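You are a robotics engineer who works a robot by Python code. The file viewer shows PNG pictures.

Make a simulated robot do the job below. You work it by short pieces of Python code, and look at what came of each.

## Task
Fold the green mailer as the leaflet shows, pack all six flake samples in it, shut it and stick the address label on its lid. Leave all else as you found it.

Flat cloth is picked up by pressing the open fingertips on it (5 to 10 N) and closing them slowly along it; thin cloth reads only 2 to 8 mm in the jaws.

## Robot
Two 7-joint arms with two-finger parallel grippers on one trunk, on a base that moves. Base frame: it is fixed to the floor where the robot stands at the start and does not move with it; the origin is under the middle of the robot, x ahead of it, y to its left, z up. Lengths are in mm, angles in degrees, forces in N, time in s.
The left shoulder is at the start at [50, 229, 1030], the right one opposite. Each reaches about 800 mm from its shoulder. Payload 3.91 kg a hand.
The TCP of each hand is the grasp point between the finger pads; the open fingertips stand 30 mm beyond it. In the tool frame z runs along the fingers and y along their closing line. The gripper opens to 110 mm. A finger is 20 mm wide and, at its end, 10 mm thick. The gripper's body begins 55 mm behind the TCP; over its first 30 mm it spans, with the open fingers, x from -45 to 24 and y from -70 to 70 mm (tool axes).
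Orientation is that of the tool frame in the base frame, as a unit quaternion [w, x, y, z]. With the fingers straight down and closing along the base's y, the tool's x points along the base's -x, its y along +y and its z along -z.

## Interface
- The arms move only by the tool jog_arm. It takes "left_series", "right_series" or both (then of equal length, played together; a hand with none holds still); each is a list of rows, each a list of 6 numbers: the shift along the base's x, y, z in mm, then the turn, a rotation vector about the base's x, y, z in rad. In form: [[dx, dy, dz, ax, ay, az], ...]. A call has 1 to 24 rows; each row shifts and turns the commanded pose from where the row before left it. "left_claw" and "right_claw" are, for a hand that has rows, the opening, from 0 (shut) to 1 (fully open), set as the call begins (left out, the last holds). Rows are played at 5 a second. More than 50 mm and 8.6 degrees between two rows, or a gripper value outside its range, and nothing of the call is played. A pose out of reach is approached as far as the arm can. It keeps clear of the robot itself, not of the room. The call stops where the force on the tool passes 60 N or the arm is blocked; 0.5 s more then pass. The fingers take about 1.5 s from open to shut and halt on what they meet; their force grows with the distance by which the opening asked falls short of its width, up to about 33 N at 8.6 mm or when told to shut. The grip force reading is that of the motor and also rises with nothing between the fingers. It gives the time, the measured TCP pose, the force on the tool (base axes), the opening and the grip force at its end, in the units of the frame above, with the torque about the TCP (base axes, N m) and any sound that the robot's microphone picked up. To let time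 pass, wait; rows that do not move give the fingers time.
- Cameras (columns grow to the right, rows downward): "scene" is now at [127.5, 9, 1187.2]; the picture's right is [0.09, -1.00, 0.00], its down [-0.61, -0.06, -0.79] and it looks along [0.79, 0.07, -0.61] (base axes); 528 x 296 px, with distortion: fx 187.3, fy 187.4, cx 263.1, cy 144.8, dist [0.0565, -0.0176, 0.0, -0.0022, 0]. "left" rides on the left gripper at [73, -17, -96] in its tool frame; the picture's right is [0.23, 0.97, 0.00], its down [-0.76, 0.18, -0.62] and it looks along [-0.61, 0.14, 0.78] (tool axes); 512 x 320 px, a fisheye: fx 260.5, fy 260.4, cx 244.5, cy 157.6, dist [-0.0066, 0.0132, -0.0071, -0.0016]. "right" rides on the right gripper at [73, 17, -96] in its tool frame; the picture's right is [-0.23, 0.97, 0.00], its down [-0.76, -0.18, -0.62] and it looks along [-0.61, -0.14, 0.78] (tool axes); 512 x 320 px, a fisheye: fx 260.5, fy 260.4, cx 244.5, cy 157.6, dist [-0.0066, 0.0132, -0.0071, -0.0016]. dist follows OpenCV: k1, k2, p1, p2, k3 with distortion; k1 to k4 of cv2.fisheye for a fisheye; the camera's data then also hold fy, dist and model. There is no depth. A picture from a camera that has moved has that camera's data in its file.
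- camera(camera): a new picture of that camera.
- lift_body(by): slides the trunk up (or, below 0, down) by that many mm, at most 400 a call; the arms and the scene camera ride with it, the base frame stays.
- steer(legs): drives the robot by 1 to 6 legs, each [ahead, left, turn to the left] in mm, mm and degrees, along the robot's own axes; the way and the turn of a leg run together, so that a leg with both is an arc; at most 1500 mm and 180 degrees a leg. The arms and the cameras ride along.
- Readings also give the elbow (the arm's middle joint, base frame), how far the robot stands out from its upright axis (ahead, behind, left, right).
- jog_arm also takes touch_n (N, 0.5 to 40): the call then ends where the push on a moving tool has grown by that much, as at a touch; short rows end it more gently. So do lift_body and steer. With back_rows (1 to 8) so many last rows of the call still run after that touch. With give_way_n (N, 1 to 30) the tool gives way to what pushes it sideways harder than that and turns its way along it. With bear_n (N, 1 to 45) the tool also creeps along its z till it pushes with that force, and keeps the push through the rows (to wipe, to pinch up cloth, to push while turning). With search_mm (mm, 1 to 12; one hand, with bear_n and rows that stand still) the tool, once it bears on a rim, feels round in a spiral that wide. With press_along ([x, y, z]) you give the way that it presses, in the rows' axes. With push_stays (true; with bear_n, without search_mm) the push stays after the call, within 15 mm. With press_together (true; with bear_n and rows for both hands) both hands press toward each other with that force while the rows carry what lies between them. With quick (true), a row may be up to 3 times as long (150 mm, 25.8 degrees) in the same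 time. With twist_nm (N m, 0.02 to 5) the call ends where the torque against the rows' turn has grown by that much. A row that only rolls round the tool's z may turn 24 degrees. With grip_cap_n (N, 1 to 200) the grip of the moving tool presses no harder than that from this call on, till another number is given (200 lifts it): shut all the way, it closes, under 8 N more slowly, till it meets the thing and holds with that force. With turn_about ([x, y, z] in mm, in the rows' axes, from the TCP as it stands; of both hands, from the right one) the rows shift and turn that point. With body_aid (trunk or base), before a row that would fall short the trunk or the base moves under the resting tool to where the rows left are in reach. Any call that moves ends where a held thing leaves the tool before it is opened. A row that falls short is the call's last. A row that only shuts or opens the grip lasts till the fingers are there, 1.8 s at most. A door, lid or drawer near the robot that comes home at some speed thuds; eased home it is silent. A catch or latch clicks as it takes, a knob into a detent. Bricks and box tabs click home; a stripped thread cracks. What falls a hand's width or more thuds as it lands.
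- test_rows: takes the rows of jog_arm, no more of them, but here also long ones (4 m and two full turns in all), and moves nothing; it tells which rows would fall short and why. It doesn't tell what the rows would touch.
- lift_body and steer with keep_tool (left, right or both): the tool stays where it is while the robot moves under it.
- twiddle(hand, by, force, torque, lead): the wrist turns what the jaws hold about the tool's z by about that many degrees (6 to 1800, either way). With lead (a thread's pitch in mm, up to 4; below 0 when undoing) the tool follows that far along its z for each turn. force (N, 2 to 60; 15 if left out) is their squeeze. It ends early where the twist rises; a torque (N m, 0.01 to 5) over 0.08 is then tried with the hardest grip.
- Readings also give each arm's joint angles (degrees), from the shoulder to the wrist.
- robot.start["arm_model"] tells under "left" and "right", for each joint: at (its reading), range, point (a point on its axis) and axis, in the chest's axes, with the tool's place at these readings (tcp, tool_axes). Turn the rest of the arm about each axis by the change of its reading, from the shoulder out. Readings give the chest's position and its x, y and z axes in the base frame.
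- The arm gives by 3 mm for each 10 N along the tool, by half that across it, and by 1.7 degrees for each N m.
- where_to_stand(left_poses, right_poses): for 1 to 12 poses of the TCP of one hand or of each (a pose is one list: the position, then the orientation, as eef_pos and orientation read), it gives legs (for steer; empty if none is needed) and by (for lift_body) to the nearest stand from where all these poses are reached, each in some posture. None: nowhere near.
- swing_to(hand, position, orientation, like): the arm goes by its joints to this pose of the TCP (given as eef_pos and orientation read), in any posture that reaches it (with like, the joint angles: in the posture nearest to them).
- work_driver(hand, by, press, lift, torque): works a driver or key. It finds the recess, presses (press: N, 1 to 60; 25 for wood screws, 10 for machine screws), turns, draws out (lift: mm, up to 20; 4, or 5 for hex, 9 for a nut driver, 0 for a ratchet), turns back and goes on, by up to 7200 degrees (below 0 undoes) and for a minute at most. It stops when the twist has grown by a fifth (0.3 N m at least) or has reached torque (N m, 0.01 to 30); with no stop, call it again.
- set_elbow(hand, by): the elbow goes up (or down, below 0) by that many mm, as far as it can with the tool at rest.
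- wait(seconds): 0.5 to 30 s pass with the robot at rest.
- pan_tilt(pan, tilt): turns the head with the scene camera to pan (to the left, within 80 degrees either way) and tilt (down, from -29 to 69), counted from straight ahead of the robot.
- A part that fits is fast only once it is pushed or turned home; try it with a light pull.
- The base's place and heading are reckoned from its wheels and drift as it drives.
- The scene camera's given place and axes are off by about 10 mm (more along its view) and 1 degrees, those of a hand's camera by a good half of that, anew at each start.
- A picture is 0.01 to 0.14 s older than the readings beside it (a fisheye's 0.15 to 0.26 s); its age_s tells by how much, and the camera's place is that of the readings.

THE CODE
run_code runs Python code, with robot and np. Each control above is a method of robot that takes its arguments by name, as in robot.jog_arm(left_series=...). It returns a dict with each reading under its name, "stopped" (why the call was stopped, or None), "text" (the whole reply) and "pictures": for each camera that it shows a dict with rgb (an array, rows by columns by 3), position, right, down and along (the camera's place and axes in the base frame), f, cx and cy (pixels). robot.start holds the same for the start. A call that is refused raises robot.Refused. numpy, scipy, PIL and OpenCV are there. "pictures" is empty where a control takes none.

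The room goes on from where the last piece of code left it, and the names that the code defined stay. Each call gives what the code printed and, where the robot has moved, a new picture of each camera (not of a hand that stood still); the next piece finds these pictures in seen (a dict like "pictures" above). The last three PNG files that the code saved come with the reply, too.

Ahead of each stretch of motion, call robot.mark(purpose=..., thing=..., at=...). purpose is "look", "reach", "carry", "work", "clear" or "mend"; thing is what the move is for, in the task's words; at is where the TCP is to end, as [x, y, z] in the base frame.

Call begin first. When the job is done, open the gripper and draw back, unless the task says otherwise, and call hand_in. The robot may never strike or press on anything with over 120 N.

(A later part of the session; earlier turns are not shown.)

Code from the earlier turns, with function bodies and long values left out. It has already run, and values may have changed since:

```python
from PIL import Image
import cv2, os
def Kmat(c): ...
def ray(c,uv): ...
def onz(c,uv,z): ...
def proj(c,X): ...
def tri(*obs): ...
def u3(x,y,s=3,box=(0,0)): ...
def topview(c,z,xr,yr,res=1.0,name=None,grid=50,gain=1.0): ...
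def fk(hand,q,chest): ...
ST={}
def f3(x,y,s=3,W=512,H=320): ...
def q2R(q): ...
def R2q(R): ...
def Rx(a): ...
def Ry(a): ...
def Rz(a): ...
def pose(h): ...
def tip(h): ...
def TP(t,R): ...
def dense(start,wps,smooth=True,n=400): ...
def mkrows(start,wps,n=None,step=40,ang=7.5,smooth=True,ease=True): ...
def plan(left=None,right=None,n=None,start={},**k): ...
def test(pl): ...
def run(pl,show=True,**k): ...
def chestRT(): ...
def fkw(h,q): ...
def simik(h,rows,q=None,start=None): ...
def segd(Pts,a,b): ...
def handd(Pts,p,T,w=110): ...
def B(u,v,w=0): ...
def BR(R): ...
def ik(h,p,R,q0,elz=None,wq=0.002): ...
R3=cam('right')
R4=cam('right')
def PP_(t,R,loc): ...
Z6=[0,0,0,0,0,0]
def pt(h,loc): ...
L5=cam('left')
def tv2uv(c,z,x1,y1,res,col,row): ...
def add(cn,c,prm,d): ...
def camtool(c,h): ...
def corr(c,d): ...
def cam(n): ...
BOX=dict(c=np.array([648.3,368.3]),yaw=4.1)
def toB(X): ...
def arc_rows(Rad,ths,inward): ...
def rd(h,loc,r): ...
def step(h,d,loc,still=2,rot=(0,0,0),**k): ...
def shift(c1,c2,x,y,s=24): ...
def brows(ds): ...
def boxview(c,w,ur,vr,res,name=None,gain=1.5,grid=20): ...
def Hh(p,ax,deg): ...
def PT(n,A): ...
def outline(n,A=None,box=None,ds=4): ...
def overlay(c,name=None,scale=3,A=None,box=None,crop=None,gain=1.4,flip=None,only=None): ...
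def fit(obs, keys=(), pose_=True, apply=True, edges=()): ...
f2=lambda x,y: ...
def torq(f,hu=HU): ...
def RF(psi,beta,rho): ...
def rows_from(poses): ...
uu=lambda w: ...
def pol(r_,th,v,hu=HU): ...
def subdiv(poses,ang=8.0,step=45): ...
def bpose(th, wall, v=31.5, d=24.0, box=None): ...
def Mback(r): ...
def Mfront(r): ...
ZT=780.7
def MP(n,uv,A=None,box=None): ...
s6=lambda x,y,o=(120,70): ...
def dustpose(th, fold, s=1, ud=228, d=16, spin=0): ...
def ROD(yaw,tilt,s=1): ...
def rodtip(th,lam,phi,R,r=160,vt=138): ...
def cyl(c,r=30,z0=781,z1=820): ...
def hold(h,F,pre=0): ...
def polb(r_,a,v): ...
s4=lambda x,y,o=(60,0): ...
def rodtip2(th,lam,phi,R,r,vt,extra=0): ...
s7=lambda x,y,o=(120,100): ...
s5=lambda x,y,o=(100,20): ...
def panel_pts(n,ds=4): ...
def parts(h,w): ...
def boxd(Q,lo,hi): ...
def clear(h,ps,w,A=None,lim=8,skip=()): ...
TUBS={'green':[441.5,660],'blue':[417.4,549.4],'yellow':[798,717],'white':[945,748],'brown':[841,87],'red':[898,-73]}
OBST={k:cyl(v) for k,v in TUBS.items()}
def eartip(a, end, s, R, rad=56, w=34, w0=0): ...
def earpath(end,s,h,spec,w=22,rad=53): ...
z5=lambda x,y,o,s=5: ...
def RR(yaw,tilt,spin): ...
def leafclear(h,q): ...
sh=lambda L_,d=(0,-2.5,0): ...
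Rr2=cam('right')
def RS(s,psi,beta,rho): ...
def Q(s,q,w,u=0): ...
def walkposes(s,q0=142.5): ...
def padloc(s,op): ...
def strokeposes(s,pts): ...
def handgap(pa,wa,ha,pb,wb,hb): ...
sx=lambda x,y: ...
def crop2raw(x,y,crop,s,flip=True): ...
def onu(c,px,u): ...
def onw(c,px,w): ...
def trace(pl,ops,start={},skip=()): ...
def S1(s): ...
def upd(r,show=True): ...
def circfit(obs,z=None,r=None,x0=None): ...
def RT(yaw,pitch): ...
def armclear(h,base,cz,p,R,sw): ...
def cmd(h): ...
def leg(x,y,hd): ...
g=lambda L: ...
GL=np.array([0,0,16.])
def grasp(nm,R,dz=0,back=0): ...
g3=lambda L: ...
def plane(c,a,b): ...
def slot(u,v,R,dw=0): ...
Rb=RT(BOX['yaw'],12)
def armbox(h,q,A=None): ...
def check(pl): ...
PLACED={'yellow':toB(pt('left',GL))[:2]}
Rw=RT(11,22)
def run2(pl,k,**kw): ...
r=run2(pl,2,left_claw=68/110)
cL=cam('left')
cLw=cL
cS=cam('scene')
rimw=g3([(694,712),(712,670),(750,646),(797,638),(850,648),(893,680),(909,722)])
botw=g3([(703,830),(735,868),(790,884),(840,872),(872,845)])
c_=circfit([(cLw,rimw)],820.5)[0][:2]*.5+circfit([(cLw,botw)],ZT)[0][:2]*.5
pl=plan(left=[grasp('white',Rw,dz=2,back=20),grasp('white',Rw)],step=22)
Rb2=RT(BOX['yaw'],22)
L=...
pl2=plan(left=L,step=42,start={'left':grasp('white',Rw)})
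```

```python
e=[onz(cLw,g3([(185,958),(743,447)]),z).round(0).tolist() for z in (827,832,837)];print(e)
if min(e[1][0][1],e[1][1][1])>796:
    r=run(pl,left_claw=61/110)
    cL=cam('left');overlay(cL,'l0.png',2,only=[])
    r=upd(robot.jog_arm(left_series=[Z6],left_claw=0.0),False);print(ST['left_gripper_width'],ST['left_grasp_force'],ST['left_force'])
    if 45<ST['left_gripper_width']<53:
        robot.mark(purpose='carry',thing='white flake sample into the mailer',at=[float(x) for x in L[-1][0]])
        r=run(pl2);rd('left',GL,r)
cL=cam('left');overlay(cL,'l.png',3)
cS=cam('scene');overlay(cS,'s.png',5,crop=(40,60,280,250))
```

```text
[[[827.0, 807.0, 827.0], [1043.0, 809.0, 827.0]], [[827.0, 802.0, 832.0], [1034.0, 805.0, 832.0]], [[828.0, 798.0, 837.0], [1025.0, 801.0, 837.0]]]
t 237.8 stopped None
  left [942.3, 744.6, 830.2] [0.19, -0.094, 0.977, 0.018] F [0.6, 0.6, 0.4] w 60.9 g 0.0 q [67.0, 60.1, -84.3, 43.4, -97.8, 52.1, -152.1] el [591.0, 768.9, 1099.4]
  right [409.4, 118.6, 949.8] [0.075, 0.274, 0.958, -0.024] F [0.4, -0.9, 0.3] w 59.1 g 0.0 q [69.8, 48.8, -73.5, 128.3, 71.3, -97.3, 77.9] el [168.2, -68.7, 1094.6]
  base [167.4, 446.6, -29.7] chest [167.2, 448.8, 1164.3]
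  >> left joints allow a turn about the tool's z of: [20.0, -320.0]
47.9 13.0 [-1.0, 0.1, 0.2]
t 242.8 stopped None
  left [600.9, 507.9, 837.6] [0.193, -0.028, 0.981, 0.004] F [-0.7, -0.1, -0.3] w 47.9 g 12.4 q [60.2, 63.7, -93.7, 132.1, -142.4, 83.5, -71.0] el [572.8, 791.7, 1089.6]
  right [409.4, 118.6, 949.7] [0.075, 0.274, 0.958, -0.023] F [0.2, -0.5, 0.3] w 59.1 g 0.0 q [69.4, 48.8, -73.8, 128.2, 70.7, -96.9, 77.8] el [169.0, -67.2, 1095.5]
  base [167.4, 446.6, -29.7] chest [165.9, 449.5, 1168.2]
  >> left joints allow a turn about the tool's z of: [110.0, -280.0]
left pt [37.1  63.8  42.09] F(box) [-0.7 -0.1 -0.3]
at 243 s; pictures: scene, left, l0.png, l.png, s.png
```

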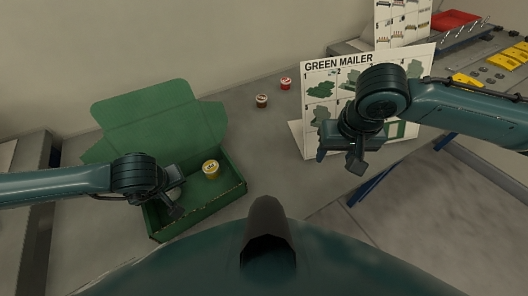

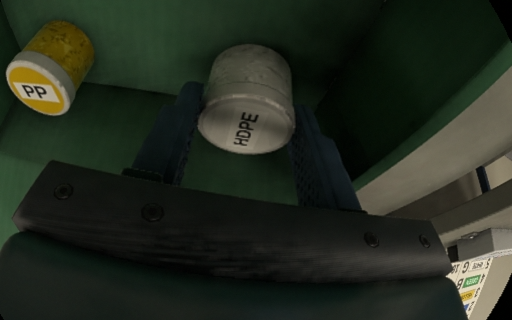

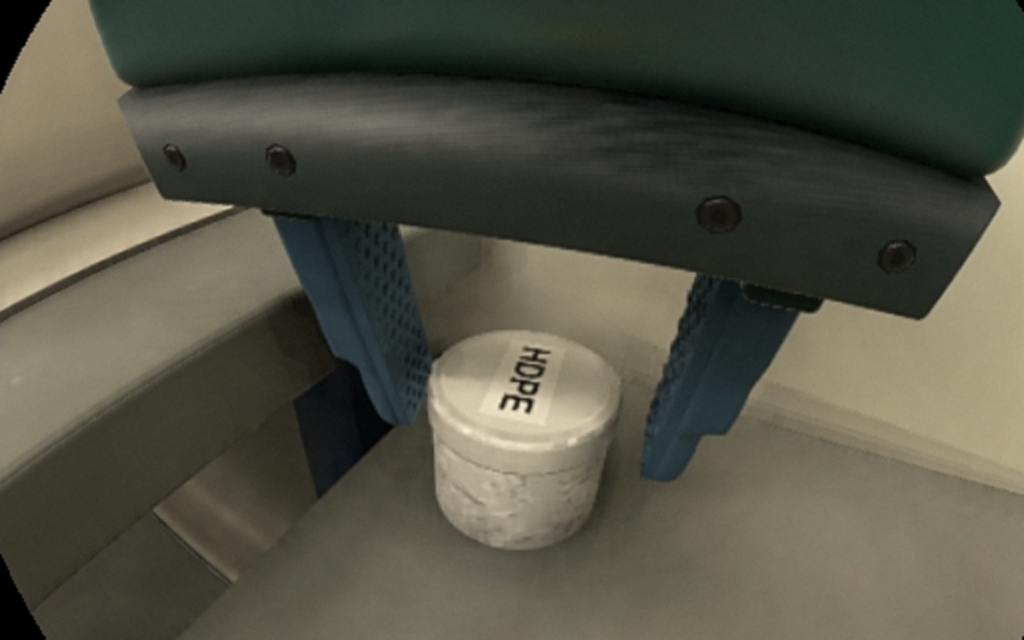

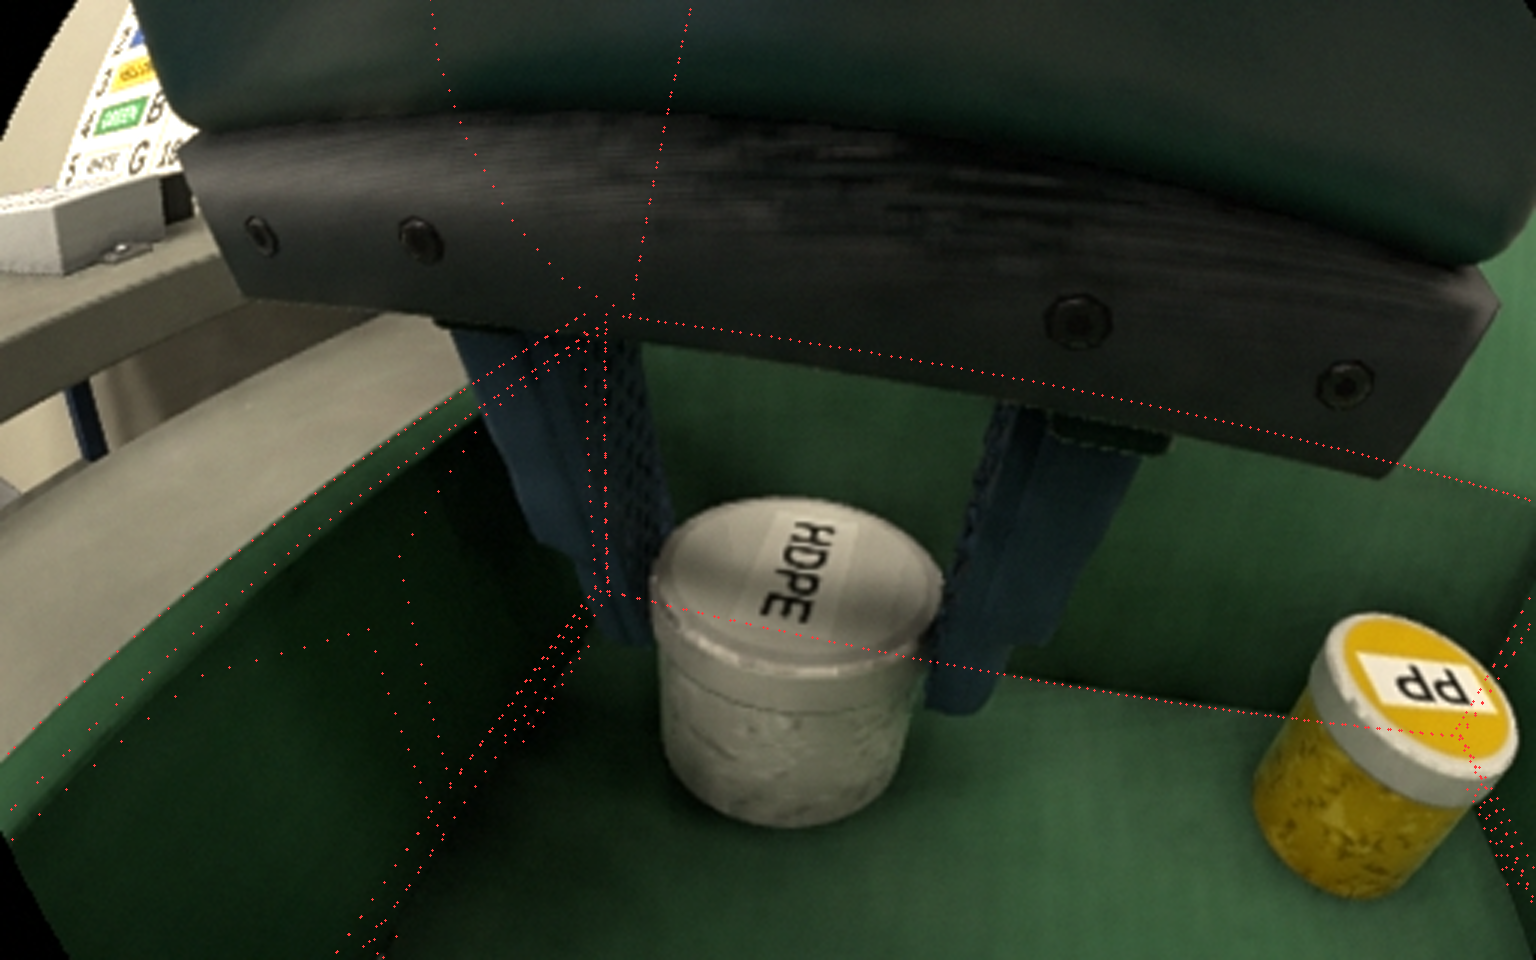

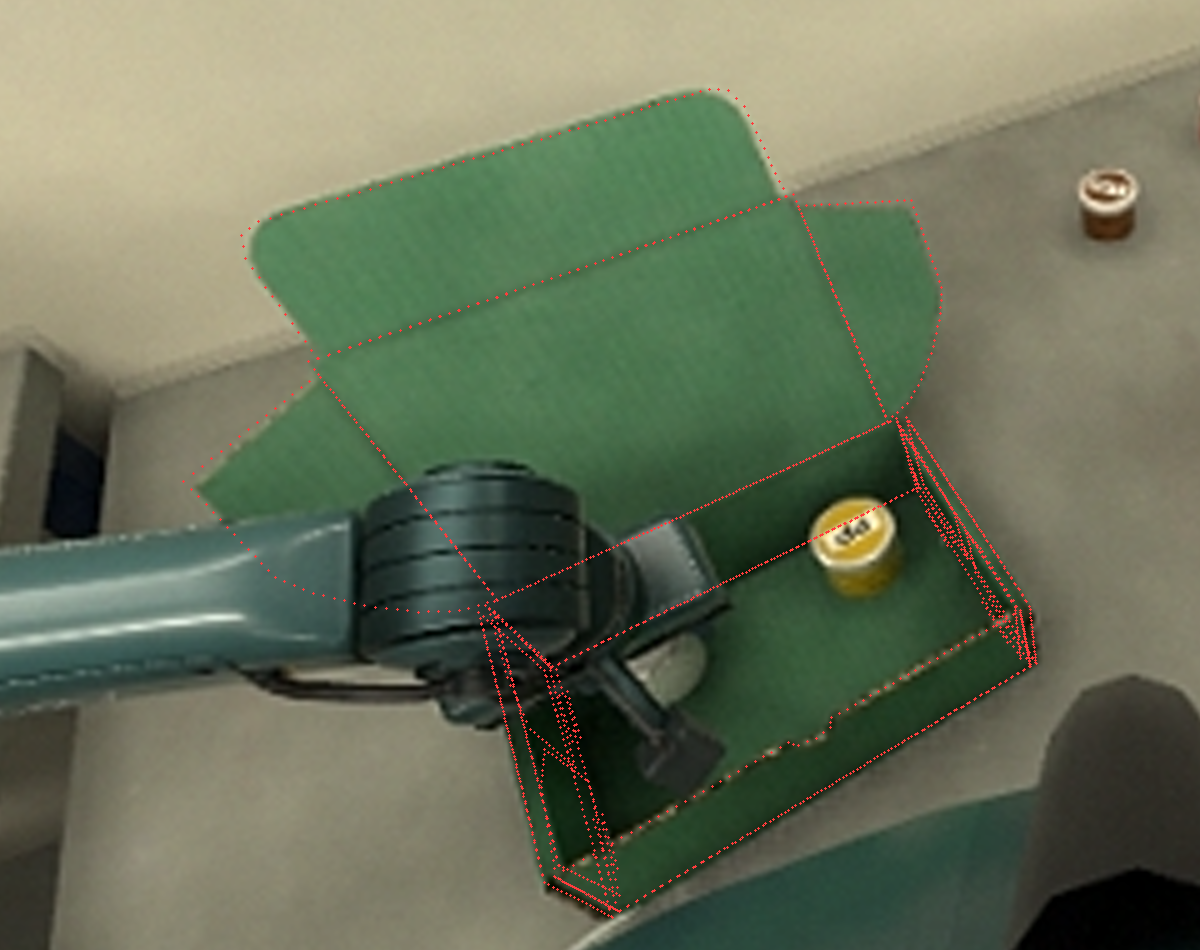

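```python
r=upd(robot.jog_arm(left_series=brows([[3,-1.5,-2.5]])+[Z6]),False);rd('left',GL,r)
PLACED['white']=toB(pt('left',GL))[:2]
robot.mark(purpose='clear',thing='white flake sample',at=[float(x) for x in slot(20,70,Rb,90)[0]])
r=upd(robot.jog_arm(left_series=[Z6],left_claw=56/110),False);print(ST['left_gripper_width'])
OBST['white']=cyl(B(*PLACED['white'])[:2],25,784,824)
cS=cam('scene');overlay(cS,'s.png',14,crop=(245,65,305,115),only=[])
res=[]
for bx in (170,195):
  for by in range(200,460,25):
    for hd in (20,25,30,35,40,45):
      for cz in (1200,1240,1280):
        for sw in (0,20,40):
          o=[]
          for nm in ('red','brown'):
            best=None
            for pit in (0,5,10,15,20,25):
              S=np.array([bx,by])+Rz(hd).apply([47,-231,0])[:2];yaw=np.degrees(np.arctan2(*(np.array(TUBS[nm])-S)[::-1]))
              R=RT(yaw,pit);p=TP([*TUBS[nm],803],R)[0]
              a=armclear('right',(bx,by,hd),cz,p,R,sw)
              if a and a[0]<597 and (best is None or a[1]>best[1]): best=(pit,a[1],a[0])
            o.append(best)
          l=armclear('left',(bx,by,hd),cz,TP(B(-12,-61,22),RT(3,10))[0],RT(3,10),0)
          if all(o): res.append((bx,by,hd,cz,sw,min(o[0][1],o[1][1]),o,l and l[0]))
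for sw in (0,20,40):
    for hd in (25,30,35,45):
        x=sorted([x for x in res if x[4]==sw and x[2]==hd and x[0]==170],key=lambda x:-x[5])[:2];print(x)
```

```text
left pt [37.37 61.48 37.89] F(box) [ 0.7  0.2 -1.2] 
55.7
[(170, 200, 25, 1280, 0, 14, [(20, 14, 585), (0, 19, 595)], 488), (170, 225, 25, 1280, 0, 11, [(20, 11, 588), (0, 17, 592)], 491)]
[(170, 200, 30, 1280, 0, 24, [(15, 24, 586), (0, 24, 579)], 504), (170, 225, 30, 1280, 0, 21, [(15, 21, 590), (0, 21, 577)], 507)]
[(170, 200, 35, 1280, 0, 27, [(10, 32, 590), (0, 27, 564)], 520), (170, 225, 35, 1280, 0, 24, [(10, 30, 595), (0, 24, 563)], 522)]
[(170, 200, 45, 1280, 0, 31, [(5, 40, 590), (0, 31, 540)], 550), (170, 225, 45, 1280, 0, 26, [(10, 31, 581), (0, 26, 540)], 551)]
[(170, 200, 25, 1280, 20, 33, [(20, 33, 585), (5, 35, 578)], 488), (170, 200, 25, 1240, 20, 32, [(15, 33, 582), (0, 32, 579)], 468)]
[(170, 200, 30, 1280, 20, 43, [(15, 44, 586), (0, 43, 579)], 504), (170, 200, 30, 1240, 20, 41, [(10, 42, 585), (0, 41, 562)], 485)]
[(170, 200, 35, 1280, 20, 50, [(10, 52, 590), (0, 50, 564)], 520), (170, 200, 35, 1240, 20, 47, [(5, 47, 590), (0, 47, 547)], 501)]
[(170, 200, 45, 1280, 20, 59, [(5, 61, 590), (0, 59, 540)], 550), (170, 200, 45, 1240, 20, 55, [(5, 55, 574), (0, 55, 522)], 532)]
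[(170, 200, 25, 1240, 40, 50, [(15, 51, 582), (5, 50, 561)], 468), (170, 200, 25, 1280, 40, 49, [(20, 49, 585), (5, 51, 578)], 488)]
[(170, 200, 30, 1240, 40, 60, [(15, 61, 569), (5, 60, 545)], 485), (170, 200, 30, 1280, 40, 60, [(15, 60, 586), (5, 61, 562)], 504)]
[(170, 200, 35, 1280, 40, 68, [(10, 68, 590), (0, 68, 564)], 520), (170, 200, 35, 1240, 40, 67, [(10, 69, 574), (0, 67, 547)], 501)]
[(170, 200, 45, 1280, 40, 80, [(10, 80, 574), (0, 81, 540)], 550), (170, 200, 45, 1240, 40, 78, [(5, 78, 574), (0, 79, 522)], 532)]
at 244 s; pictures: scene, left, s.png
```

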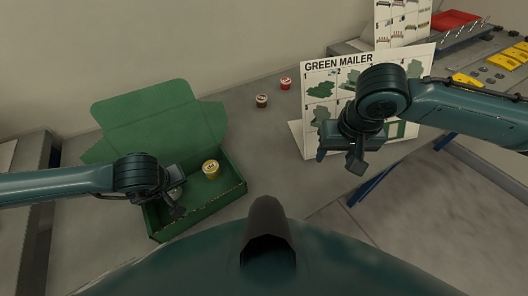

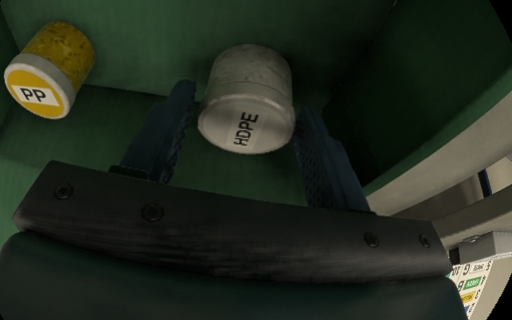

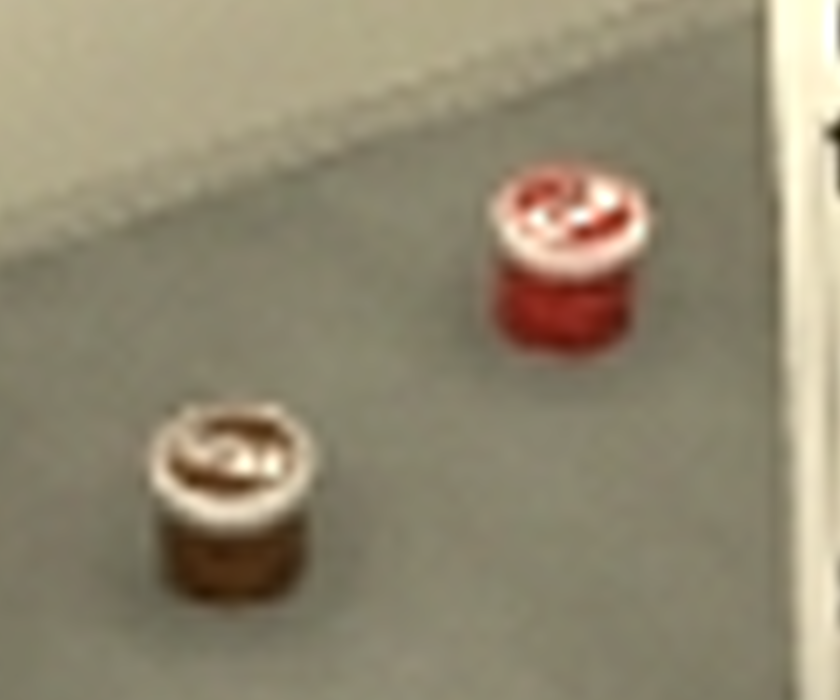

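```python
cr=(245,65,305,115)
print(onz(cS,crop2raw(232,457,cr,14,False),820.5),onz(cS,crop2raw(571,208,cr,14,False),820.5))
up=ST['trunk travel left (down, up)'][1];print(up)
r=upd(robot.lift_body(by=float(min(110,up-4))))
robot.mark(purpose='reach',thing='brown and green flake samples',at=[841.,87.,835.])
cS=cam('scene');overlay(cS,'s0.png',5,crop=(60,80,300,270))
if not r['stopped']:
    r=upd(robot.steer(legs=[leg(172,220,35)]))
cS=cam('scene');overlay(cS,'s.png',3)
cR=cam('right');overlay(cR,'r.png',2,only=[])
```

```text
[830.65400082  86.52218582 820.5       ] [887.13493597 -70.6574114  820.5       ]
119.0
t 246.3 stopped the arm was blocked (the scanner: something stands in the trunk's way); the commanded pose is now the measured one
  left [602.7, 505.4, 861.6] [0.193, -0.028, 0.981, 0.004] F [0.0, -0.6, 0.5] w 55.7 g 0.2 q [62.5, 63.4, -95.5, 131.8, -141.4, 83.1, -70.7] el [575.5, 789.3, 1115.7]
  right [410.1, 119.2, 978.3] [0.075, 0.274, 0.958, -0.023] F [0.1, -0.4, 0.1] w 59.1 g 0.1 q [70.2, 48.8, -73.5, 128.3, 71.7, -97.3, 77.9] el [168.0, -68.5, 1121.5]
  base [167.4, 446.6, -29.7] chest [166.6, 450.4, 1191.6]
  >> stops so far: 1
  >> stopped: the arm was blocked (the scanner: something stands in the trunk's way); the commanded pose is now the measured one
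at 246 s; pictures: scene, right, left, s0.png, s.png, r.png
```

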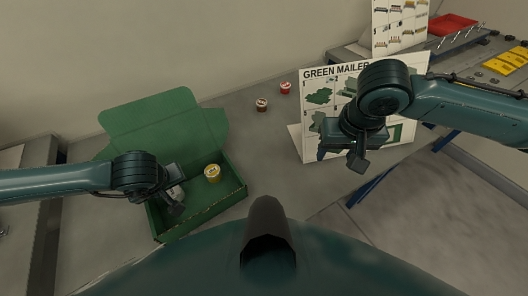

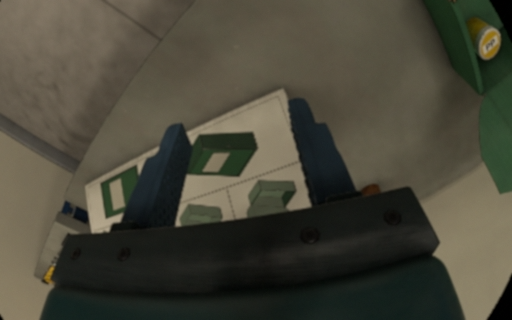

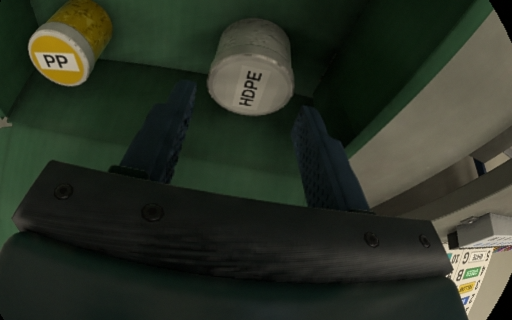

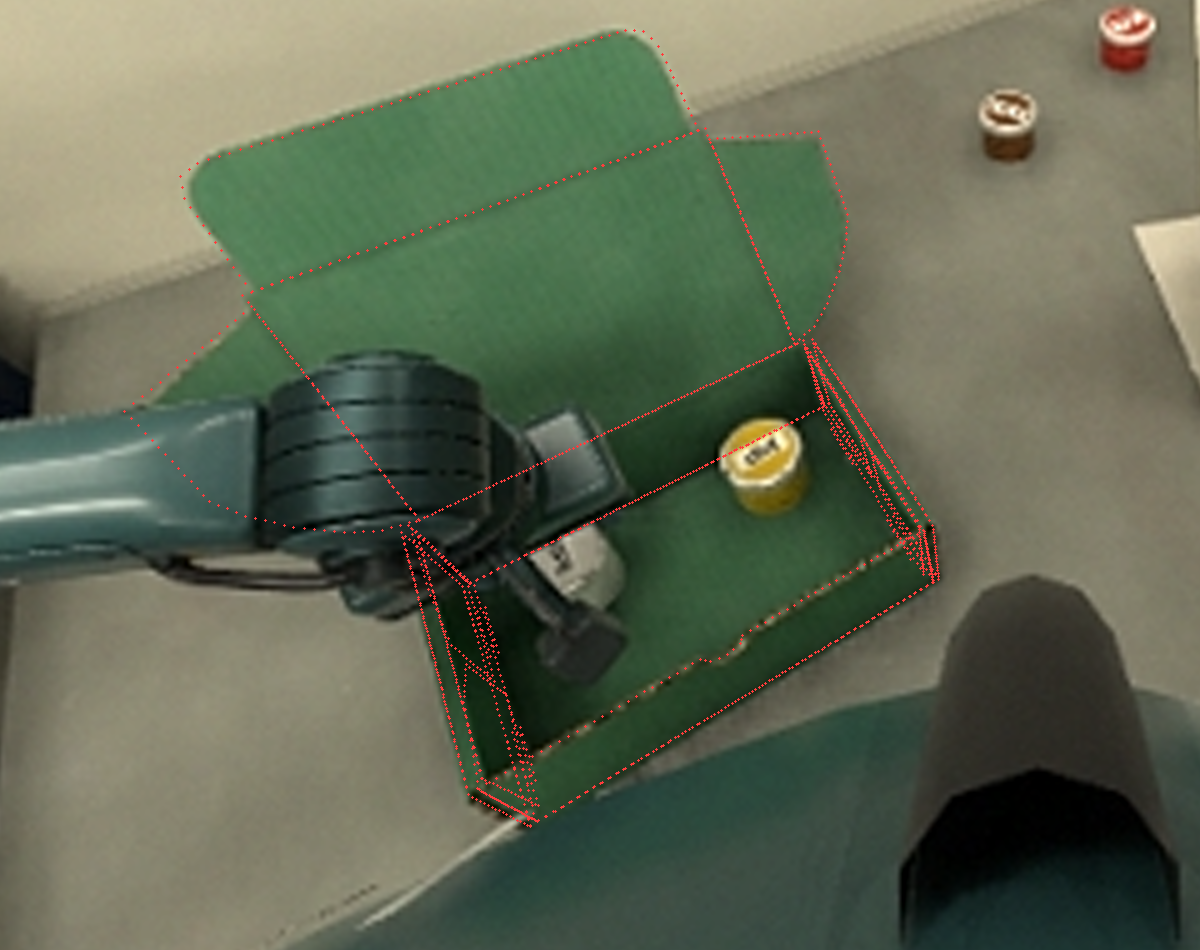

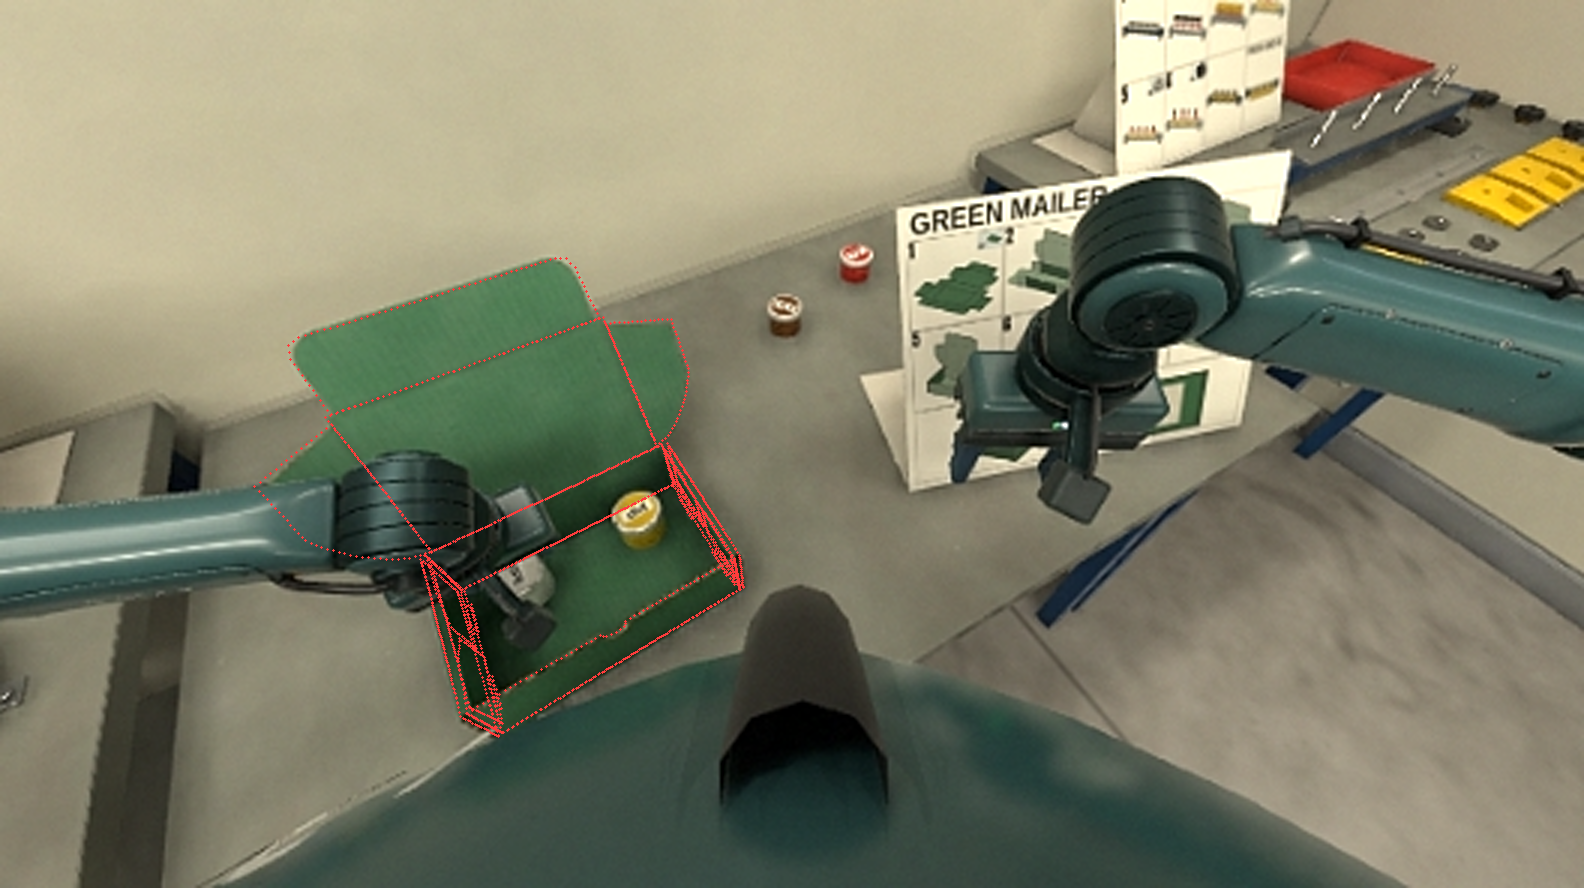

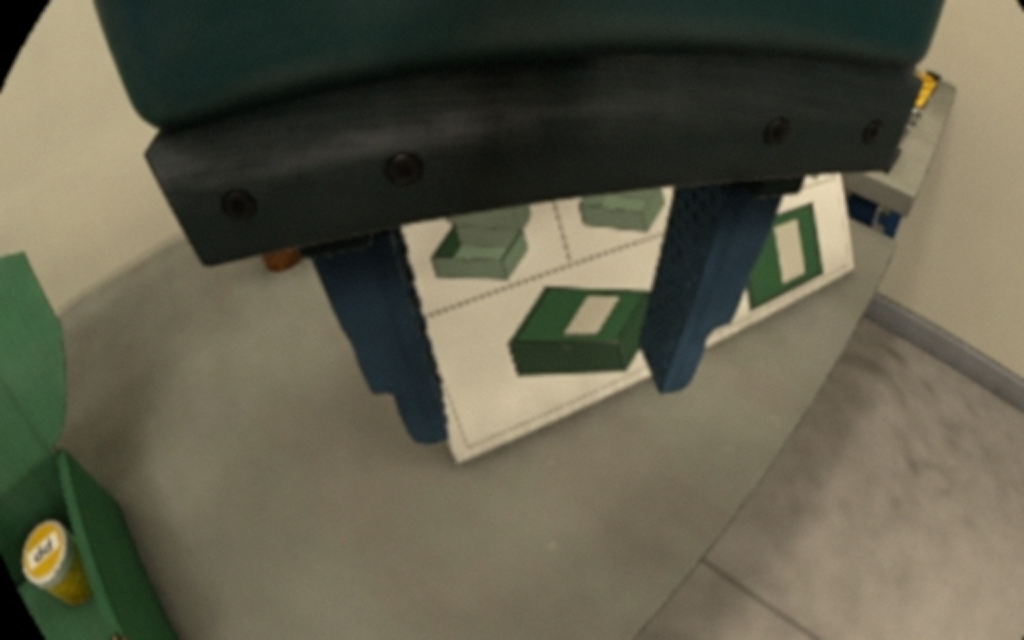

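```python
print(ST['text'])
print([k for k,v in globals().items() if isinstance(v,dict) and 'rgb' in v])
for z in (1500,1650,1750,1850):
    R=RT(-30,150);print(z,robot.where_to_stand(right_poses=[[250.,150.,float(z)]+[float(x) for x in R2q(R)]])['text'].replace('\n',' | '))
for z in (1900,1950,2000,2050):
    R=RT(-30,175);print(z,robot.where_to_stand(right_poses=[[150.,200.,float(z)]+[float(x) for x in R2q(R)]])['text'].replace('\n',' | '))
```

```text
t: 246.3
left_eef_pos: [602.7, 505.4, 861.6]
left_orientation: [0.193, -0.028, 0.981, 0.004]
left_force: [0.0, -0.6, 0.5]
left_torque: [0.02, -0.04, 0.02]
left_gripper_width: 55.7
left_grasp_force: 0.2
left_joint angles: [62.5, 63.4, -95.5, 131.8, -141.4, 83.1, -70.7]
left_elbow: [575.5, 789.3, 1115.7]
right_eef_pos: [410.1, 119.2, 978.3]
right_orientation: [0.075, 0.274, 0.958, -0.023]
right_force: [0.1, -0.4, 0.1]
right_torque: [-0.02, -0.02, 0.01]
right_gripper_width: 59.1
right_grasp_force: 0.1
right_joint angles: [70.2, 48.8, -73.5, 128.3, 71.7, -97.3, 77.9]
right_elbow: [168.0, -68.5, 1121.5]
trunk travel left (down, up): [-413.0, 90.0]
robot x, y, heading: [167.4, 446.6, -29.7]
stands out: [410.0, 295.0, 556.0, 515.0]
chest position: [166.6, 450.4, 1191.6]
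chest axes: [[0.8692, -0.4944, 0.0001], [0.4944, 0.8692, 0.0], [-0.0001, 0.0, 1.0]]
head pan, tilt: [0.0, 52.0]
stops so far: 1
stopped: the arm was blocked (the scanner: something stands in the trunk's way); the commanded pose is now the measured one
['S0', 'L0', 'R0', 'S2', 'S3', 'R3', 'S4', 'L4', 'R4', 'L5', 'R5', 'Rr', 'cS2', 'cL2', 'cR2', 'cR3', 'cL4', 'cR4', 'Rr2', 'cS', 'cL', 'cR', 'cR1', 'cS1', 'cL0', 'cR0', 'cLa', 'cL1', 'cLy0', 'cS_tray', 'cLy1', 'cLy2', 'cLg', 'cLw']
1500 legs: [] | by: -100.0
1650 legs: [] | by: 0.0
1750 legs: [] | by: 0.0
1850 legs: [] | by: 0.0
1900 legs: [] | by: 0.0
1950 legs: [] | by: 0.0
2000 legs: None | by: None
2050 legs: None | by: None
at 246 s; pictures: scene
```

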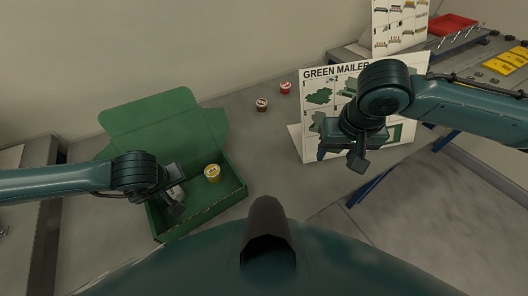

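```python
ims=[]
for k in ['L0','R0','L4','R4','L5','R5','Rr','Rr2','R3']:
    c=globals()[k];im=np.clip(c['rgb'][::-1,::-1]*1.4,0,255).astype('uint8').copy();cv2.putText(im,k+str(np.round(c['position']).astype(int).tolist()),(5,15),0,0.5,(255,255,0),1);ims.append(im)
Image.fromarray(np.vstack([np.hstack(ims[i:i+3]) for i in (0,3,6)])).save('m.png')
print(robot.start['text'])
```

```text
t: 0.0
left_eef_pos: [409.7, 227.2, 1013.7]
left_orientation: [0.0, -0.001, 1.0, 0.0]
left_force: [0.1, 0.6, 0.3]
left_torque: [0.02, 0.0, 0.03]
left_gripper_width: 110.0
left_grasp_force: 0.0
left_joint angles: [99.2, 49.6, -68.8, 105.9, -75.4, 115.2, -119.3]
left_elbow: [262.5, 454.1, 1073.3]
right_eef_pos: [333.3, -451.4, 1074.9]
right_orientation: [0.0, 0.0, 1.0, 0.0]
right_force: [0.2, -0.2, -0.1]
right_torque: [0.02, -0.01, 0.01]
right_gripper_width: 109.8
right_grasp_force: 0.0
right_joint angles: [8.6, 119.9, 9.6, 98.2, 122.8, -102.5, 12.1]
right_elbow: [45.6, -494.0, 1189.1]
trunk travel left (down, up): [-250.0, 253.0]
robot x, y, heading: [-2.3, -1.4, -0.0]
stands out: [456.0, 295.0, 523.0, 563.0]
chest position: [0.2, 0.4, 1029.8]
chest axes: [[1.0, 0.0, 0.0], [0.0, 1.0, 0.0], [0.0, 0.0, 1.0]]
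head pan, tilt: [5.3, 37.5]
at 246 s; pictures: m.png
```

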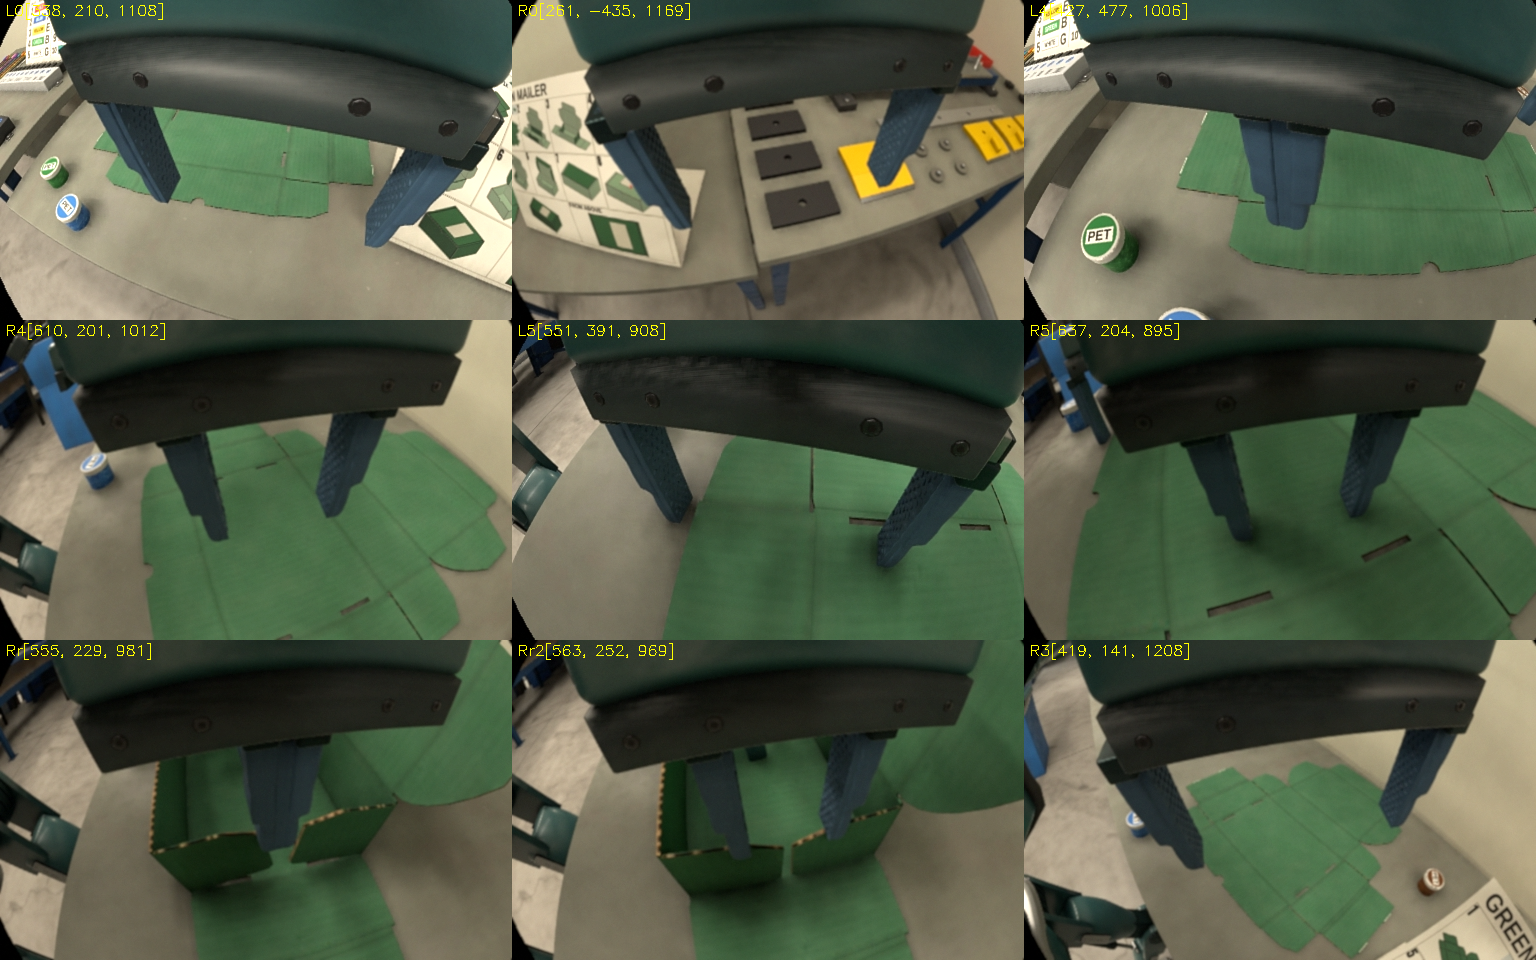

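```python
ims=[]
for k,cr in [('Rr2',(0,120,110,290)),('R4',(0,150,110,320)),('L5',(0,80,110,250)),('R3',(0,150,110,320))]:
    c=globals()[k];im=np.clip(c['rgb'][::-1,::-1]*2.0,0,255).astype('uint8')[cr[1]:cr[3],cr[0]:cr[2]];ims.append(cv2.resize(im,None,fx=4,fy=4,interpolation=cv2.INTER_CUBIC))
Image.fromarray(np.hstack(ims)).save('m.png')
def ony(c,px,y):
    o=np.array(c['position']);d=ray(c,px)[0];return (o+d*(y-o[1])/d[1]).round(0)
for y in (300,360,420):
    print(y,[ony(Rr2,(511-x,319-yy),y).tolist() for x,yy in [(60,180),(30,170),(48,225),(10,150),(15,200)]])
```

```text
300 [[501.0, 300.0, 914.0], [492.0, 300.0, 921.0], [469.0, 300.0, 884.0], [491.0, 300.0, 931.0], [467.0, 300.0, 906.0]]
360 [[425.0, 360.0, 844.0], [404.0, 360.0, 861.0], [353.0, 360.0, 778.0], [401.0, 360.0, 884.0], [348.0, 360.0, 827.0]]
420 [[349.0, 420.0, 775.0], [316.0, 420.0, 801.0], [237.0, 420.0, 672.0], [312.0, 420.0, 837.0], [229.0, 420.0, 748.0]]
at 246 s; pictures: m.png
```

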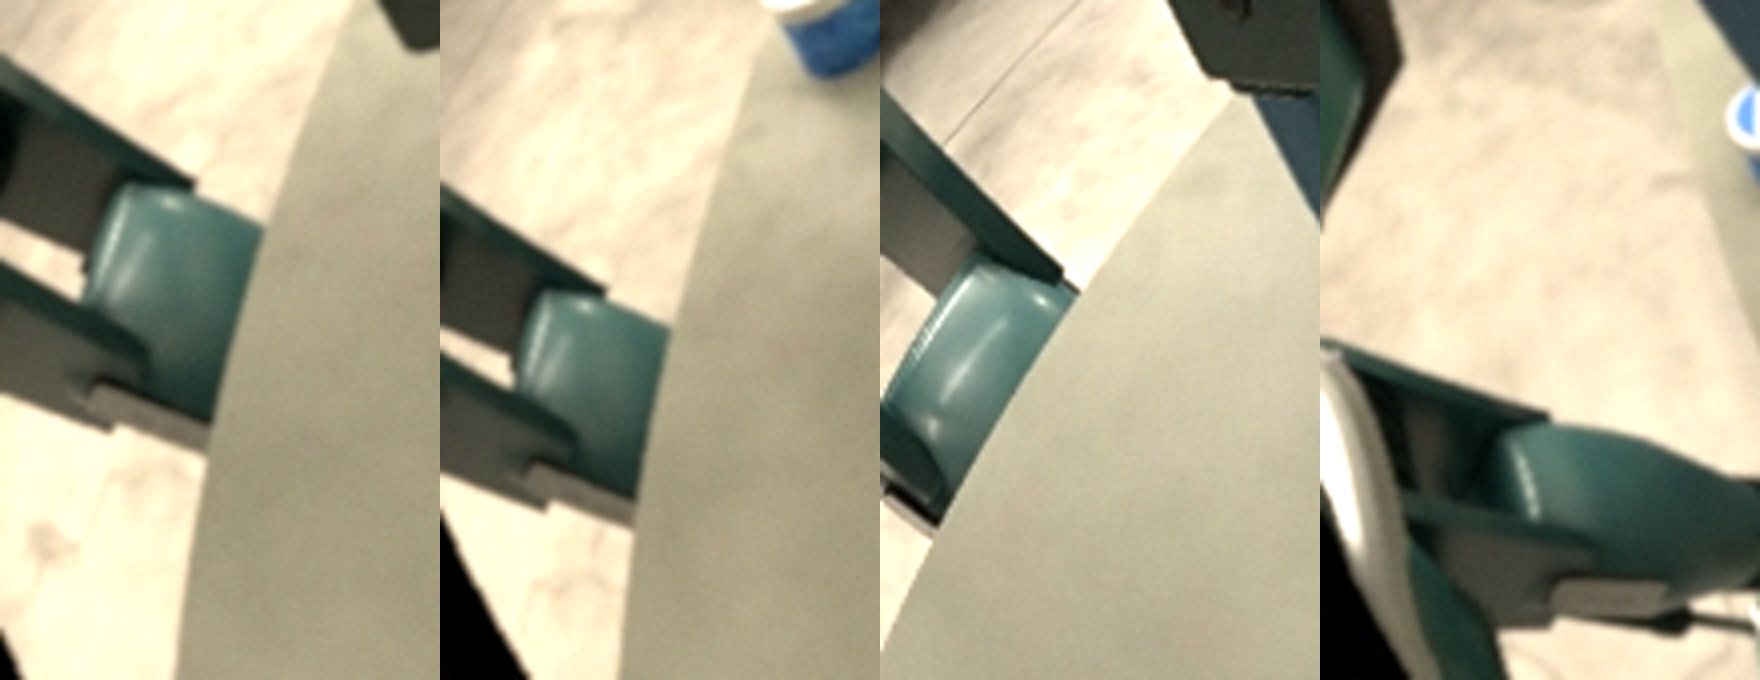

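```python
fl=lambda x,y:(511-x,319-y)
print(tri((Rr2,fl(49,166)),(R4,fl(41,222.5))))
print(tri((Rr2,fl(49,166)),(R4,fl(41,222.5)),(R3,fl(57,254))))
print(tri((Rr2,fl(37,212)),(R4,fl(34,262)),(R3,fl(68,289))))
print(tri((Rr2,fl(49,166)),(L5,fl(45,147.5))))
for c in (Rr2,R4,L5,R3): print(np.round(c['position']),np.round(c['along'],2),np.round(c['right'],2))
```

```text
(array([356.4, 414.8, 803.8]), [1.7, 1.7])
(array([212.1, 526.6, 685.3]), [6.2, 6.7, 11.3])
(array([211.7, 436.5, 676.7]), [6.1, 7.0, 10.9])
(array([218.8, 524.8, 693.7]), [1.8, 1.8])
[563. 252. 969.] [ 0.1   0.62 -0.78] [-0.99  0.17  0.  ]
[ 610.  201. 1012.] [ 0.19  0.72 -0.66] [-0.96  0.29  0.04]
[551. 391. 908.] [-0.07  0.61 -0.79] [-0.99 -0.16 -0.04]
[ 419.  141. 1208.] [ 0.54  0.49 -0.69] [-0.77  0.61 -0.17]
at 246 s; pictures: none, as the robot has not moved
```

```python
import copy,contextlib
@contextlib.contextmanager
def virtual(base,dz=0,q={}):
    global ST
    old=ST;S=copy.deepcopy(ST);b=old['robot x, y, heading'];Rd=Rz(base[2]-b[2])
    mv=lambda p:Rd.apply(np.array(p,float)-[b[0],b[1],0])+[base[0],base[1],dz]
    S['chest position']=mv(old['chest position']);S['chest axes']=Rd.apply(np.array(old['chest axes']));S['robot x, y, heading']=list(base)
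    for h in ('left','right'):
        p,R=pose(h);S[h+'_eef_pos']=mv(p);S[h+'_orientation']=R2q(Rd*R)
    for h in q: S[h+'_joint angles']=q[h]
    ST=S
    try: yield
    finally: ST=old
TUBS['brown']=[836,86.5];TUBS['red']=[893,-72]
for k in ('brown','red'): OBST[k]=cyl(TUBS[k],25,z1=821)
def simq(h,pl,q=None,start=None):
    o=simik(h,pl[h+'_series'],q,start);return o[-1][0],dict(err=round(max(x[1] for x in o),3),leaf=np.min([leafclear(h,x[0]) for x in o],0).tolist(),box=min(armbox(h,x[0]) for x in o),q=o[-1][0].round(0).tolist(),el=fkw(h,o[-1][0])[0][3].round(0).tolist())
for up in (0,100,170,220):
    p,R=pose('right');qn,e=ik('right',p+(fkw('right',ST['right_joint angles'])[1]-p),R,ST['right_joint angles'],elz=ST['right_elbow'][2]+up)
    print('up',up,qn.round(0),round(e,1),fkw('right',qn)[0][3].round(0))
    with virtual((145,215,32),q={'right':qn}):
        print('  at stand',pose('right')[0].round(0),leafclear('right',qn))
        Rr_=RT(-5,12)
        A=[PP_([680,230,950],RT(15,10),GL),PP_([790,130,900],RT(0,12),GL),grasp('brown',Rr_,dz=10,back=30),grasp('brown',Rr_)]
        q1,d=simq('right',plan(right=A));print('  brown',d)
        Bk=[grasp('brown',Rr_,dz=40),PP_([740,160,915],Rr_,GL),PP_([620,230,925],Rb,GL),slot(10,-90,Rb,85),slot(-5,0,Rb,60),slot(-5,0,Rb,3)]
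        q2,d=simq('right',plan(right=Bk,start={'right':A[-1]}),q1,A[-1]);print('  box',d)
        Rd_=RT(-20,12)
        C=Bk[::-1][1:-1]+[PP_([850,40,890],Rd_,GL),grasp('red',Rd_,dz=10,back=30),grasp('red',Rd_)]
        q3,d=simq('right',plan(right=C,start={'right':Bk[-1]}),q2,Bk[-1]);print('  red',d)
```

```text
up 0 [ 70.  49. -73. 128.  72. -98.  78.] 0.0 [ 169.  -67. 1122.]
  at stand [548. 273. 978.] (30, 156)
  brown {'err': np.float64(0.0), 'leaf': [-18, 53], 'box': 148, 'q': [57.0, 60.0, -72.0, 71.0, 69.0, -67.0, 51.0], 'el': [568.0, -90.0, 1103.0]}
  box {'err': np.float64(0.0), 'leaf': [-7, 42], 'box': 126, 'q': [62.0, 14.0, -83.0, 84.0, 51.0, -89.0, 98.0], 'el': [564.0, 143.0, 1049.0]}
  red {'err': np.float64(0.0), 'leaf': [-5, 43], 'box': 130, 'q': [57.0, 60.0, -68.0, 42.0, 78.0, -63.0, 34.0], 'el': [567.0, -94.0, 1105.0]}
up 100 [  99.   49. -106.  128.   80.  -78.   83.] 0.0 [ 176.  -72. 1221.]
  at stand [548. 273. 978.] (124, 156)
  brown {'err': np.float64(0.0), 'leaf': [16, 53], 'box': 148, 'q': [82.0, 59.0, -111.0, 71.0, 84.0, -54.0, 54.0], 'el': [587.0, -77.0, 1159.0]}
  box {'err': np.float64(0.0), 'leaf': [28, 42], 'box': 140, 'q': [81.0, 12.0, -109.0, 84.0, 70.0, -72.0, 108.0], 'el': [587.0, 168.0, 1137.0]}
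  red {'err': np.float64(0.0), 'leaf': [24, 43], 'box': 145, 'q': [75.0, 61.0, -109.0, 42.0, 102.0, -54.0, 34.0], 'el': [581.0, -86.0, 1143.0]}
up 170 [ 117.   43. -126.  128.   86.  -64.   84.] 0.0 [ 188.  -53. 1291.]
  at stand [548. 273. 978.] (176, 156)
  brown {'err': np.float64(0.0), 'leaf': [34, 53], 'box': 148, 'q': [94.0, 55.0, -133.0, 71.0, 95.0, -46.0, 54.0], 'el': [597.0, -58.0, 1190.0]}
  box {'err': np.float64(0.0), 'leaf': [44, 42], 'box': 141, 'q': [92.0, 7.0, -125.0, 84.0, 83.0, -59.0, 111.0], 'el': [579.0, 196.0, 1192.0]}
  red {'err': np.float64(0.0), 'leaf': [37, 43], 'box': 147, 'q': [84.0, 58.0, -130.0, 42.0, 118.0, -49.0, 31.0], 'el': [589.0, -74.0, 1161.0]}
up 220 [ 128.   35. -139.  128.   91.  -52.   85.] 0.0 [ 201.  -25. 1341.]
  at stand [548. 273. 978.] (210, 156)
  brown {'err': np.float64(0.0), 'leaf': [38, 53], 'box': 148, 'q': [99.0, 52.0, -143.0, 71.0, 102.0, -42.0, 53.0], 'el': [601.0, -44.0, 1206.0]}
  box {'err': np.float64(0.0), 'leaf': [48, 42], 'box': 141, 'q': [100.0, 0.0, -137.0, 84.0, 94.0, -49.0, 111.0], 'el': [560.0, 223.0, 1229.0]}
  red {'err': np.float64(0.001), 'leaf': [44, 43], 'box': 147, 'q': [89.0, 55.0, -144.0, 42.0, 129.0, -46.0, 29.0], 'el': [594.0, -63.0, 1172.0]}
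at 246 s; pictures: none, as the robot has not moved
```

```python
robot.mark(purpose='clear',thing='white flake sample',at=[float(x) for x in B(15,62,140)])
pl=plan(left=[TP(B(38,60,80),RT(3,19)),TP(B(25,62,112),RT(5,10))],step=30)
trace(pl,{'left':56});t_=check(pl)
if 'every row' in t_['text']:
    r=run(pl,show=False)
    robot.mark(purpose='reach',thing='brown and green flake samples',at=[836.,86.,833.])
    r=upd(robot.set_elbow(hand='right',by=170))
    if ST['right_elbow'][2]>1230:
        r=upd(robot.steer(legs=[leg(145,215,32)],keep_tool='left'))
cS=cam('scene');overlay(cS,'s.png',3)
cL=cam('left');overlay(cL,'l.png',2)
cR=cam('right');overlay(cR,'r.png',2)
```

```text
0  l [42. 61. 64.] [] 256
1  l [36. 60. 85.] [] 258
2  l [ 29.  61. 105.] [] 259
3  l [ 25.  62. 112.] [] 259
left arm-box 119
left q_end [  70.   67.  -88.  134. -116.   86.  -77.] maxerr 0.0 elbow [ 575.  800. 1146.] leaflet clear (arm,hand) [406 349]
4 rows: every row is in reach
t 249.3 stopped None
  left [589.4, 504.1, 923.6] [0.086, -0.043, 0.995, 0.006] F [-0.3, -0.5, 0.5] w 55.7 g 0.0 q [69.7, 67.0, -87.0, 133.9, -116.3, 86.6, -77.3] el [574.4, 801.9, 1146.2]
  right [409.9, 119.1, 978.1] [0.075, 0.275, 0.958, -0.024] F [0.2, 0.2, -0.3] w 59.1 g 0.2 q [117.6, 42.3, -127.0, 128.3, 85.9, -63.2, 84.8] el [189.4, -52.7, 1292.2]
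  base [167.4, 446.6, -29.7] chest [167.2, 448.7, 1193.7]
  >> stops so far: 1
t 258.4 stopped None
  left [584.8, 514.1, 923.4] [0.085, -0.052, 0.995, 0.008] F [-1.1, 0.1, -0.5] w 55.7 g 0.1 q [77.7, 13.4, -87.5, 76.9, -107.7, 79.3, -143.0] el [287.5, 641.7, 1130.5]
  right [550.7, 283.6, 978.5] [0.076, -0.266, 0.961, 0.02] F [-0.3, 0.4, -0.4] w 59.1 g 0.1 q [117.5, 42.4, -126.9, 128.3, 85.9, -63.3, 84.7] el [606.7, 7.0, 1292.4]
  base [147.4, 217.5, 33.3] chest [147.9, 217.0, 1194.8]
  >> stops so far: 1
at 258 s; pictures: scene, right, left, s.png, l.png, r.png
```

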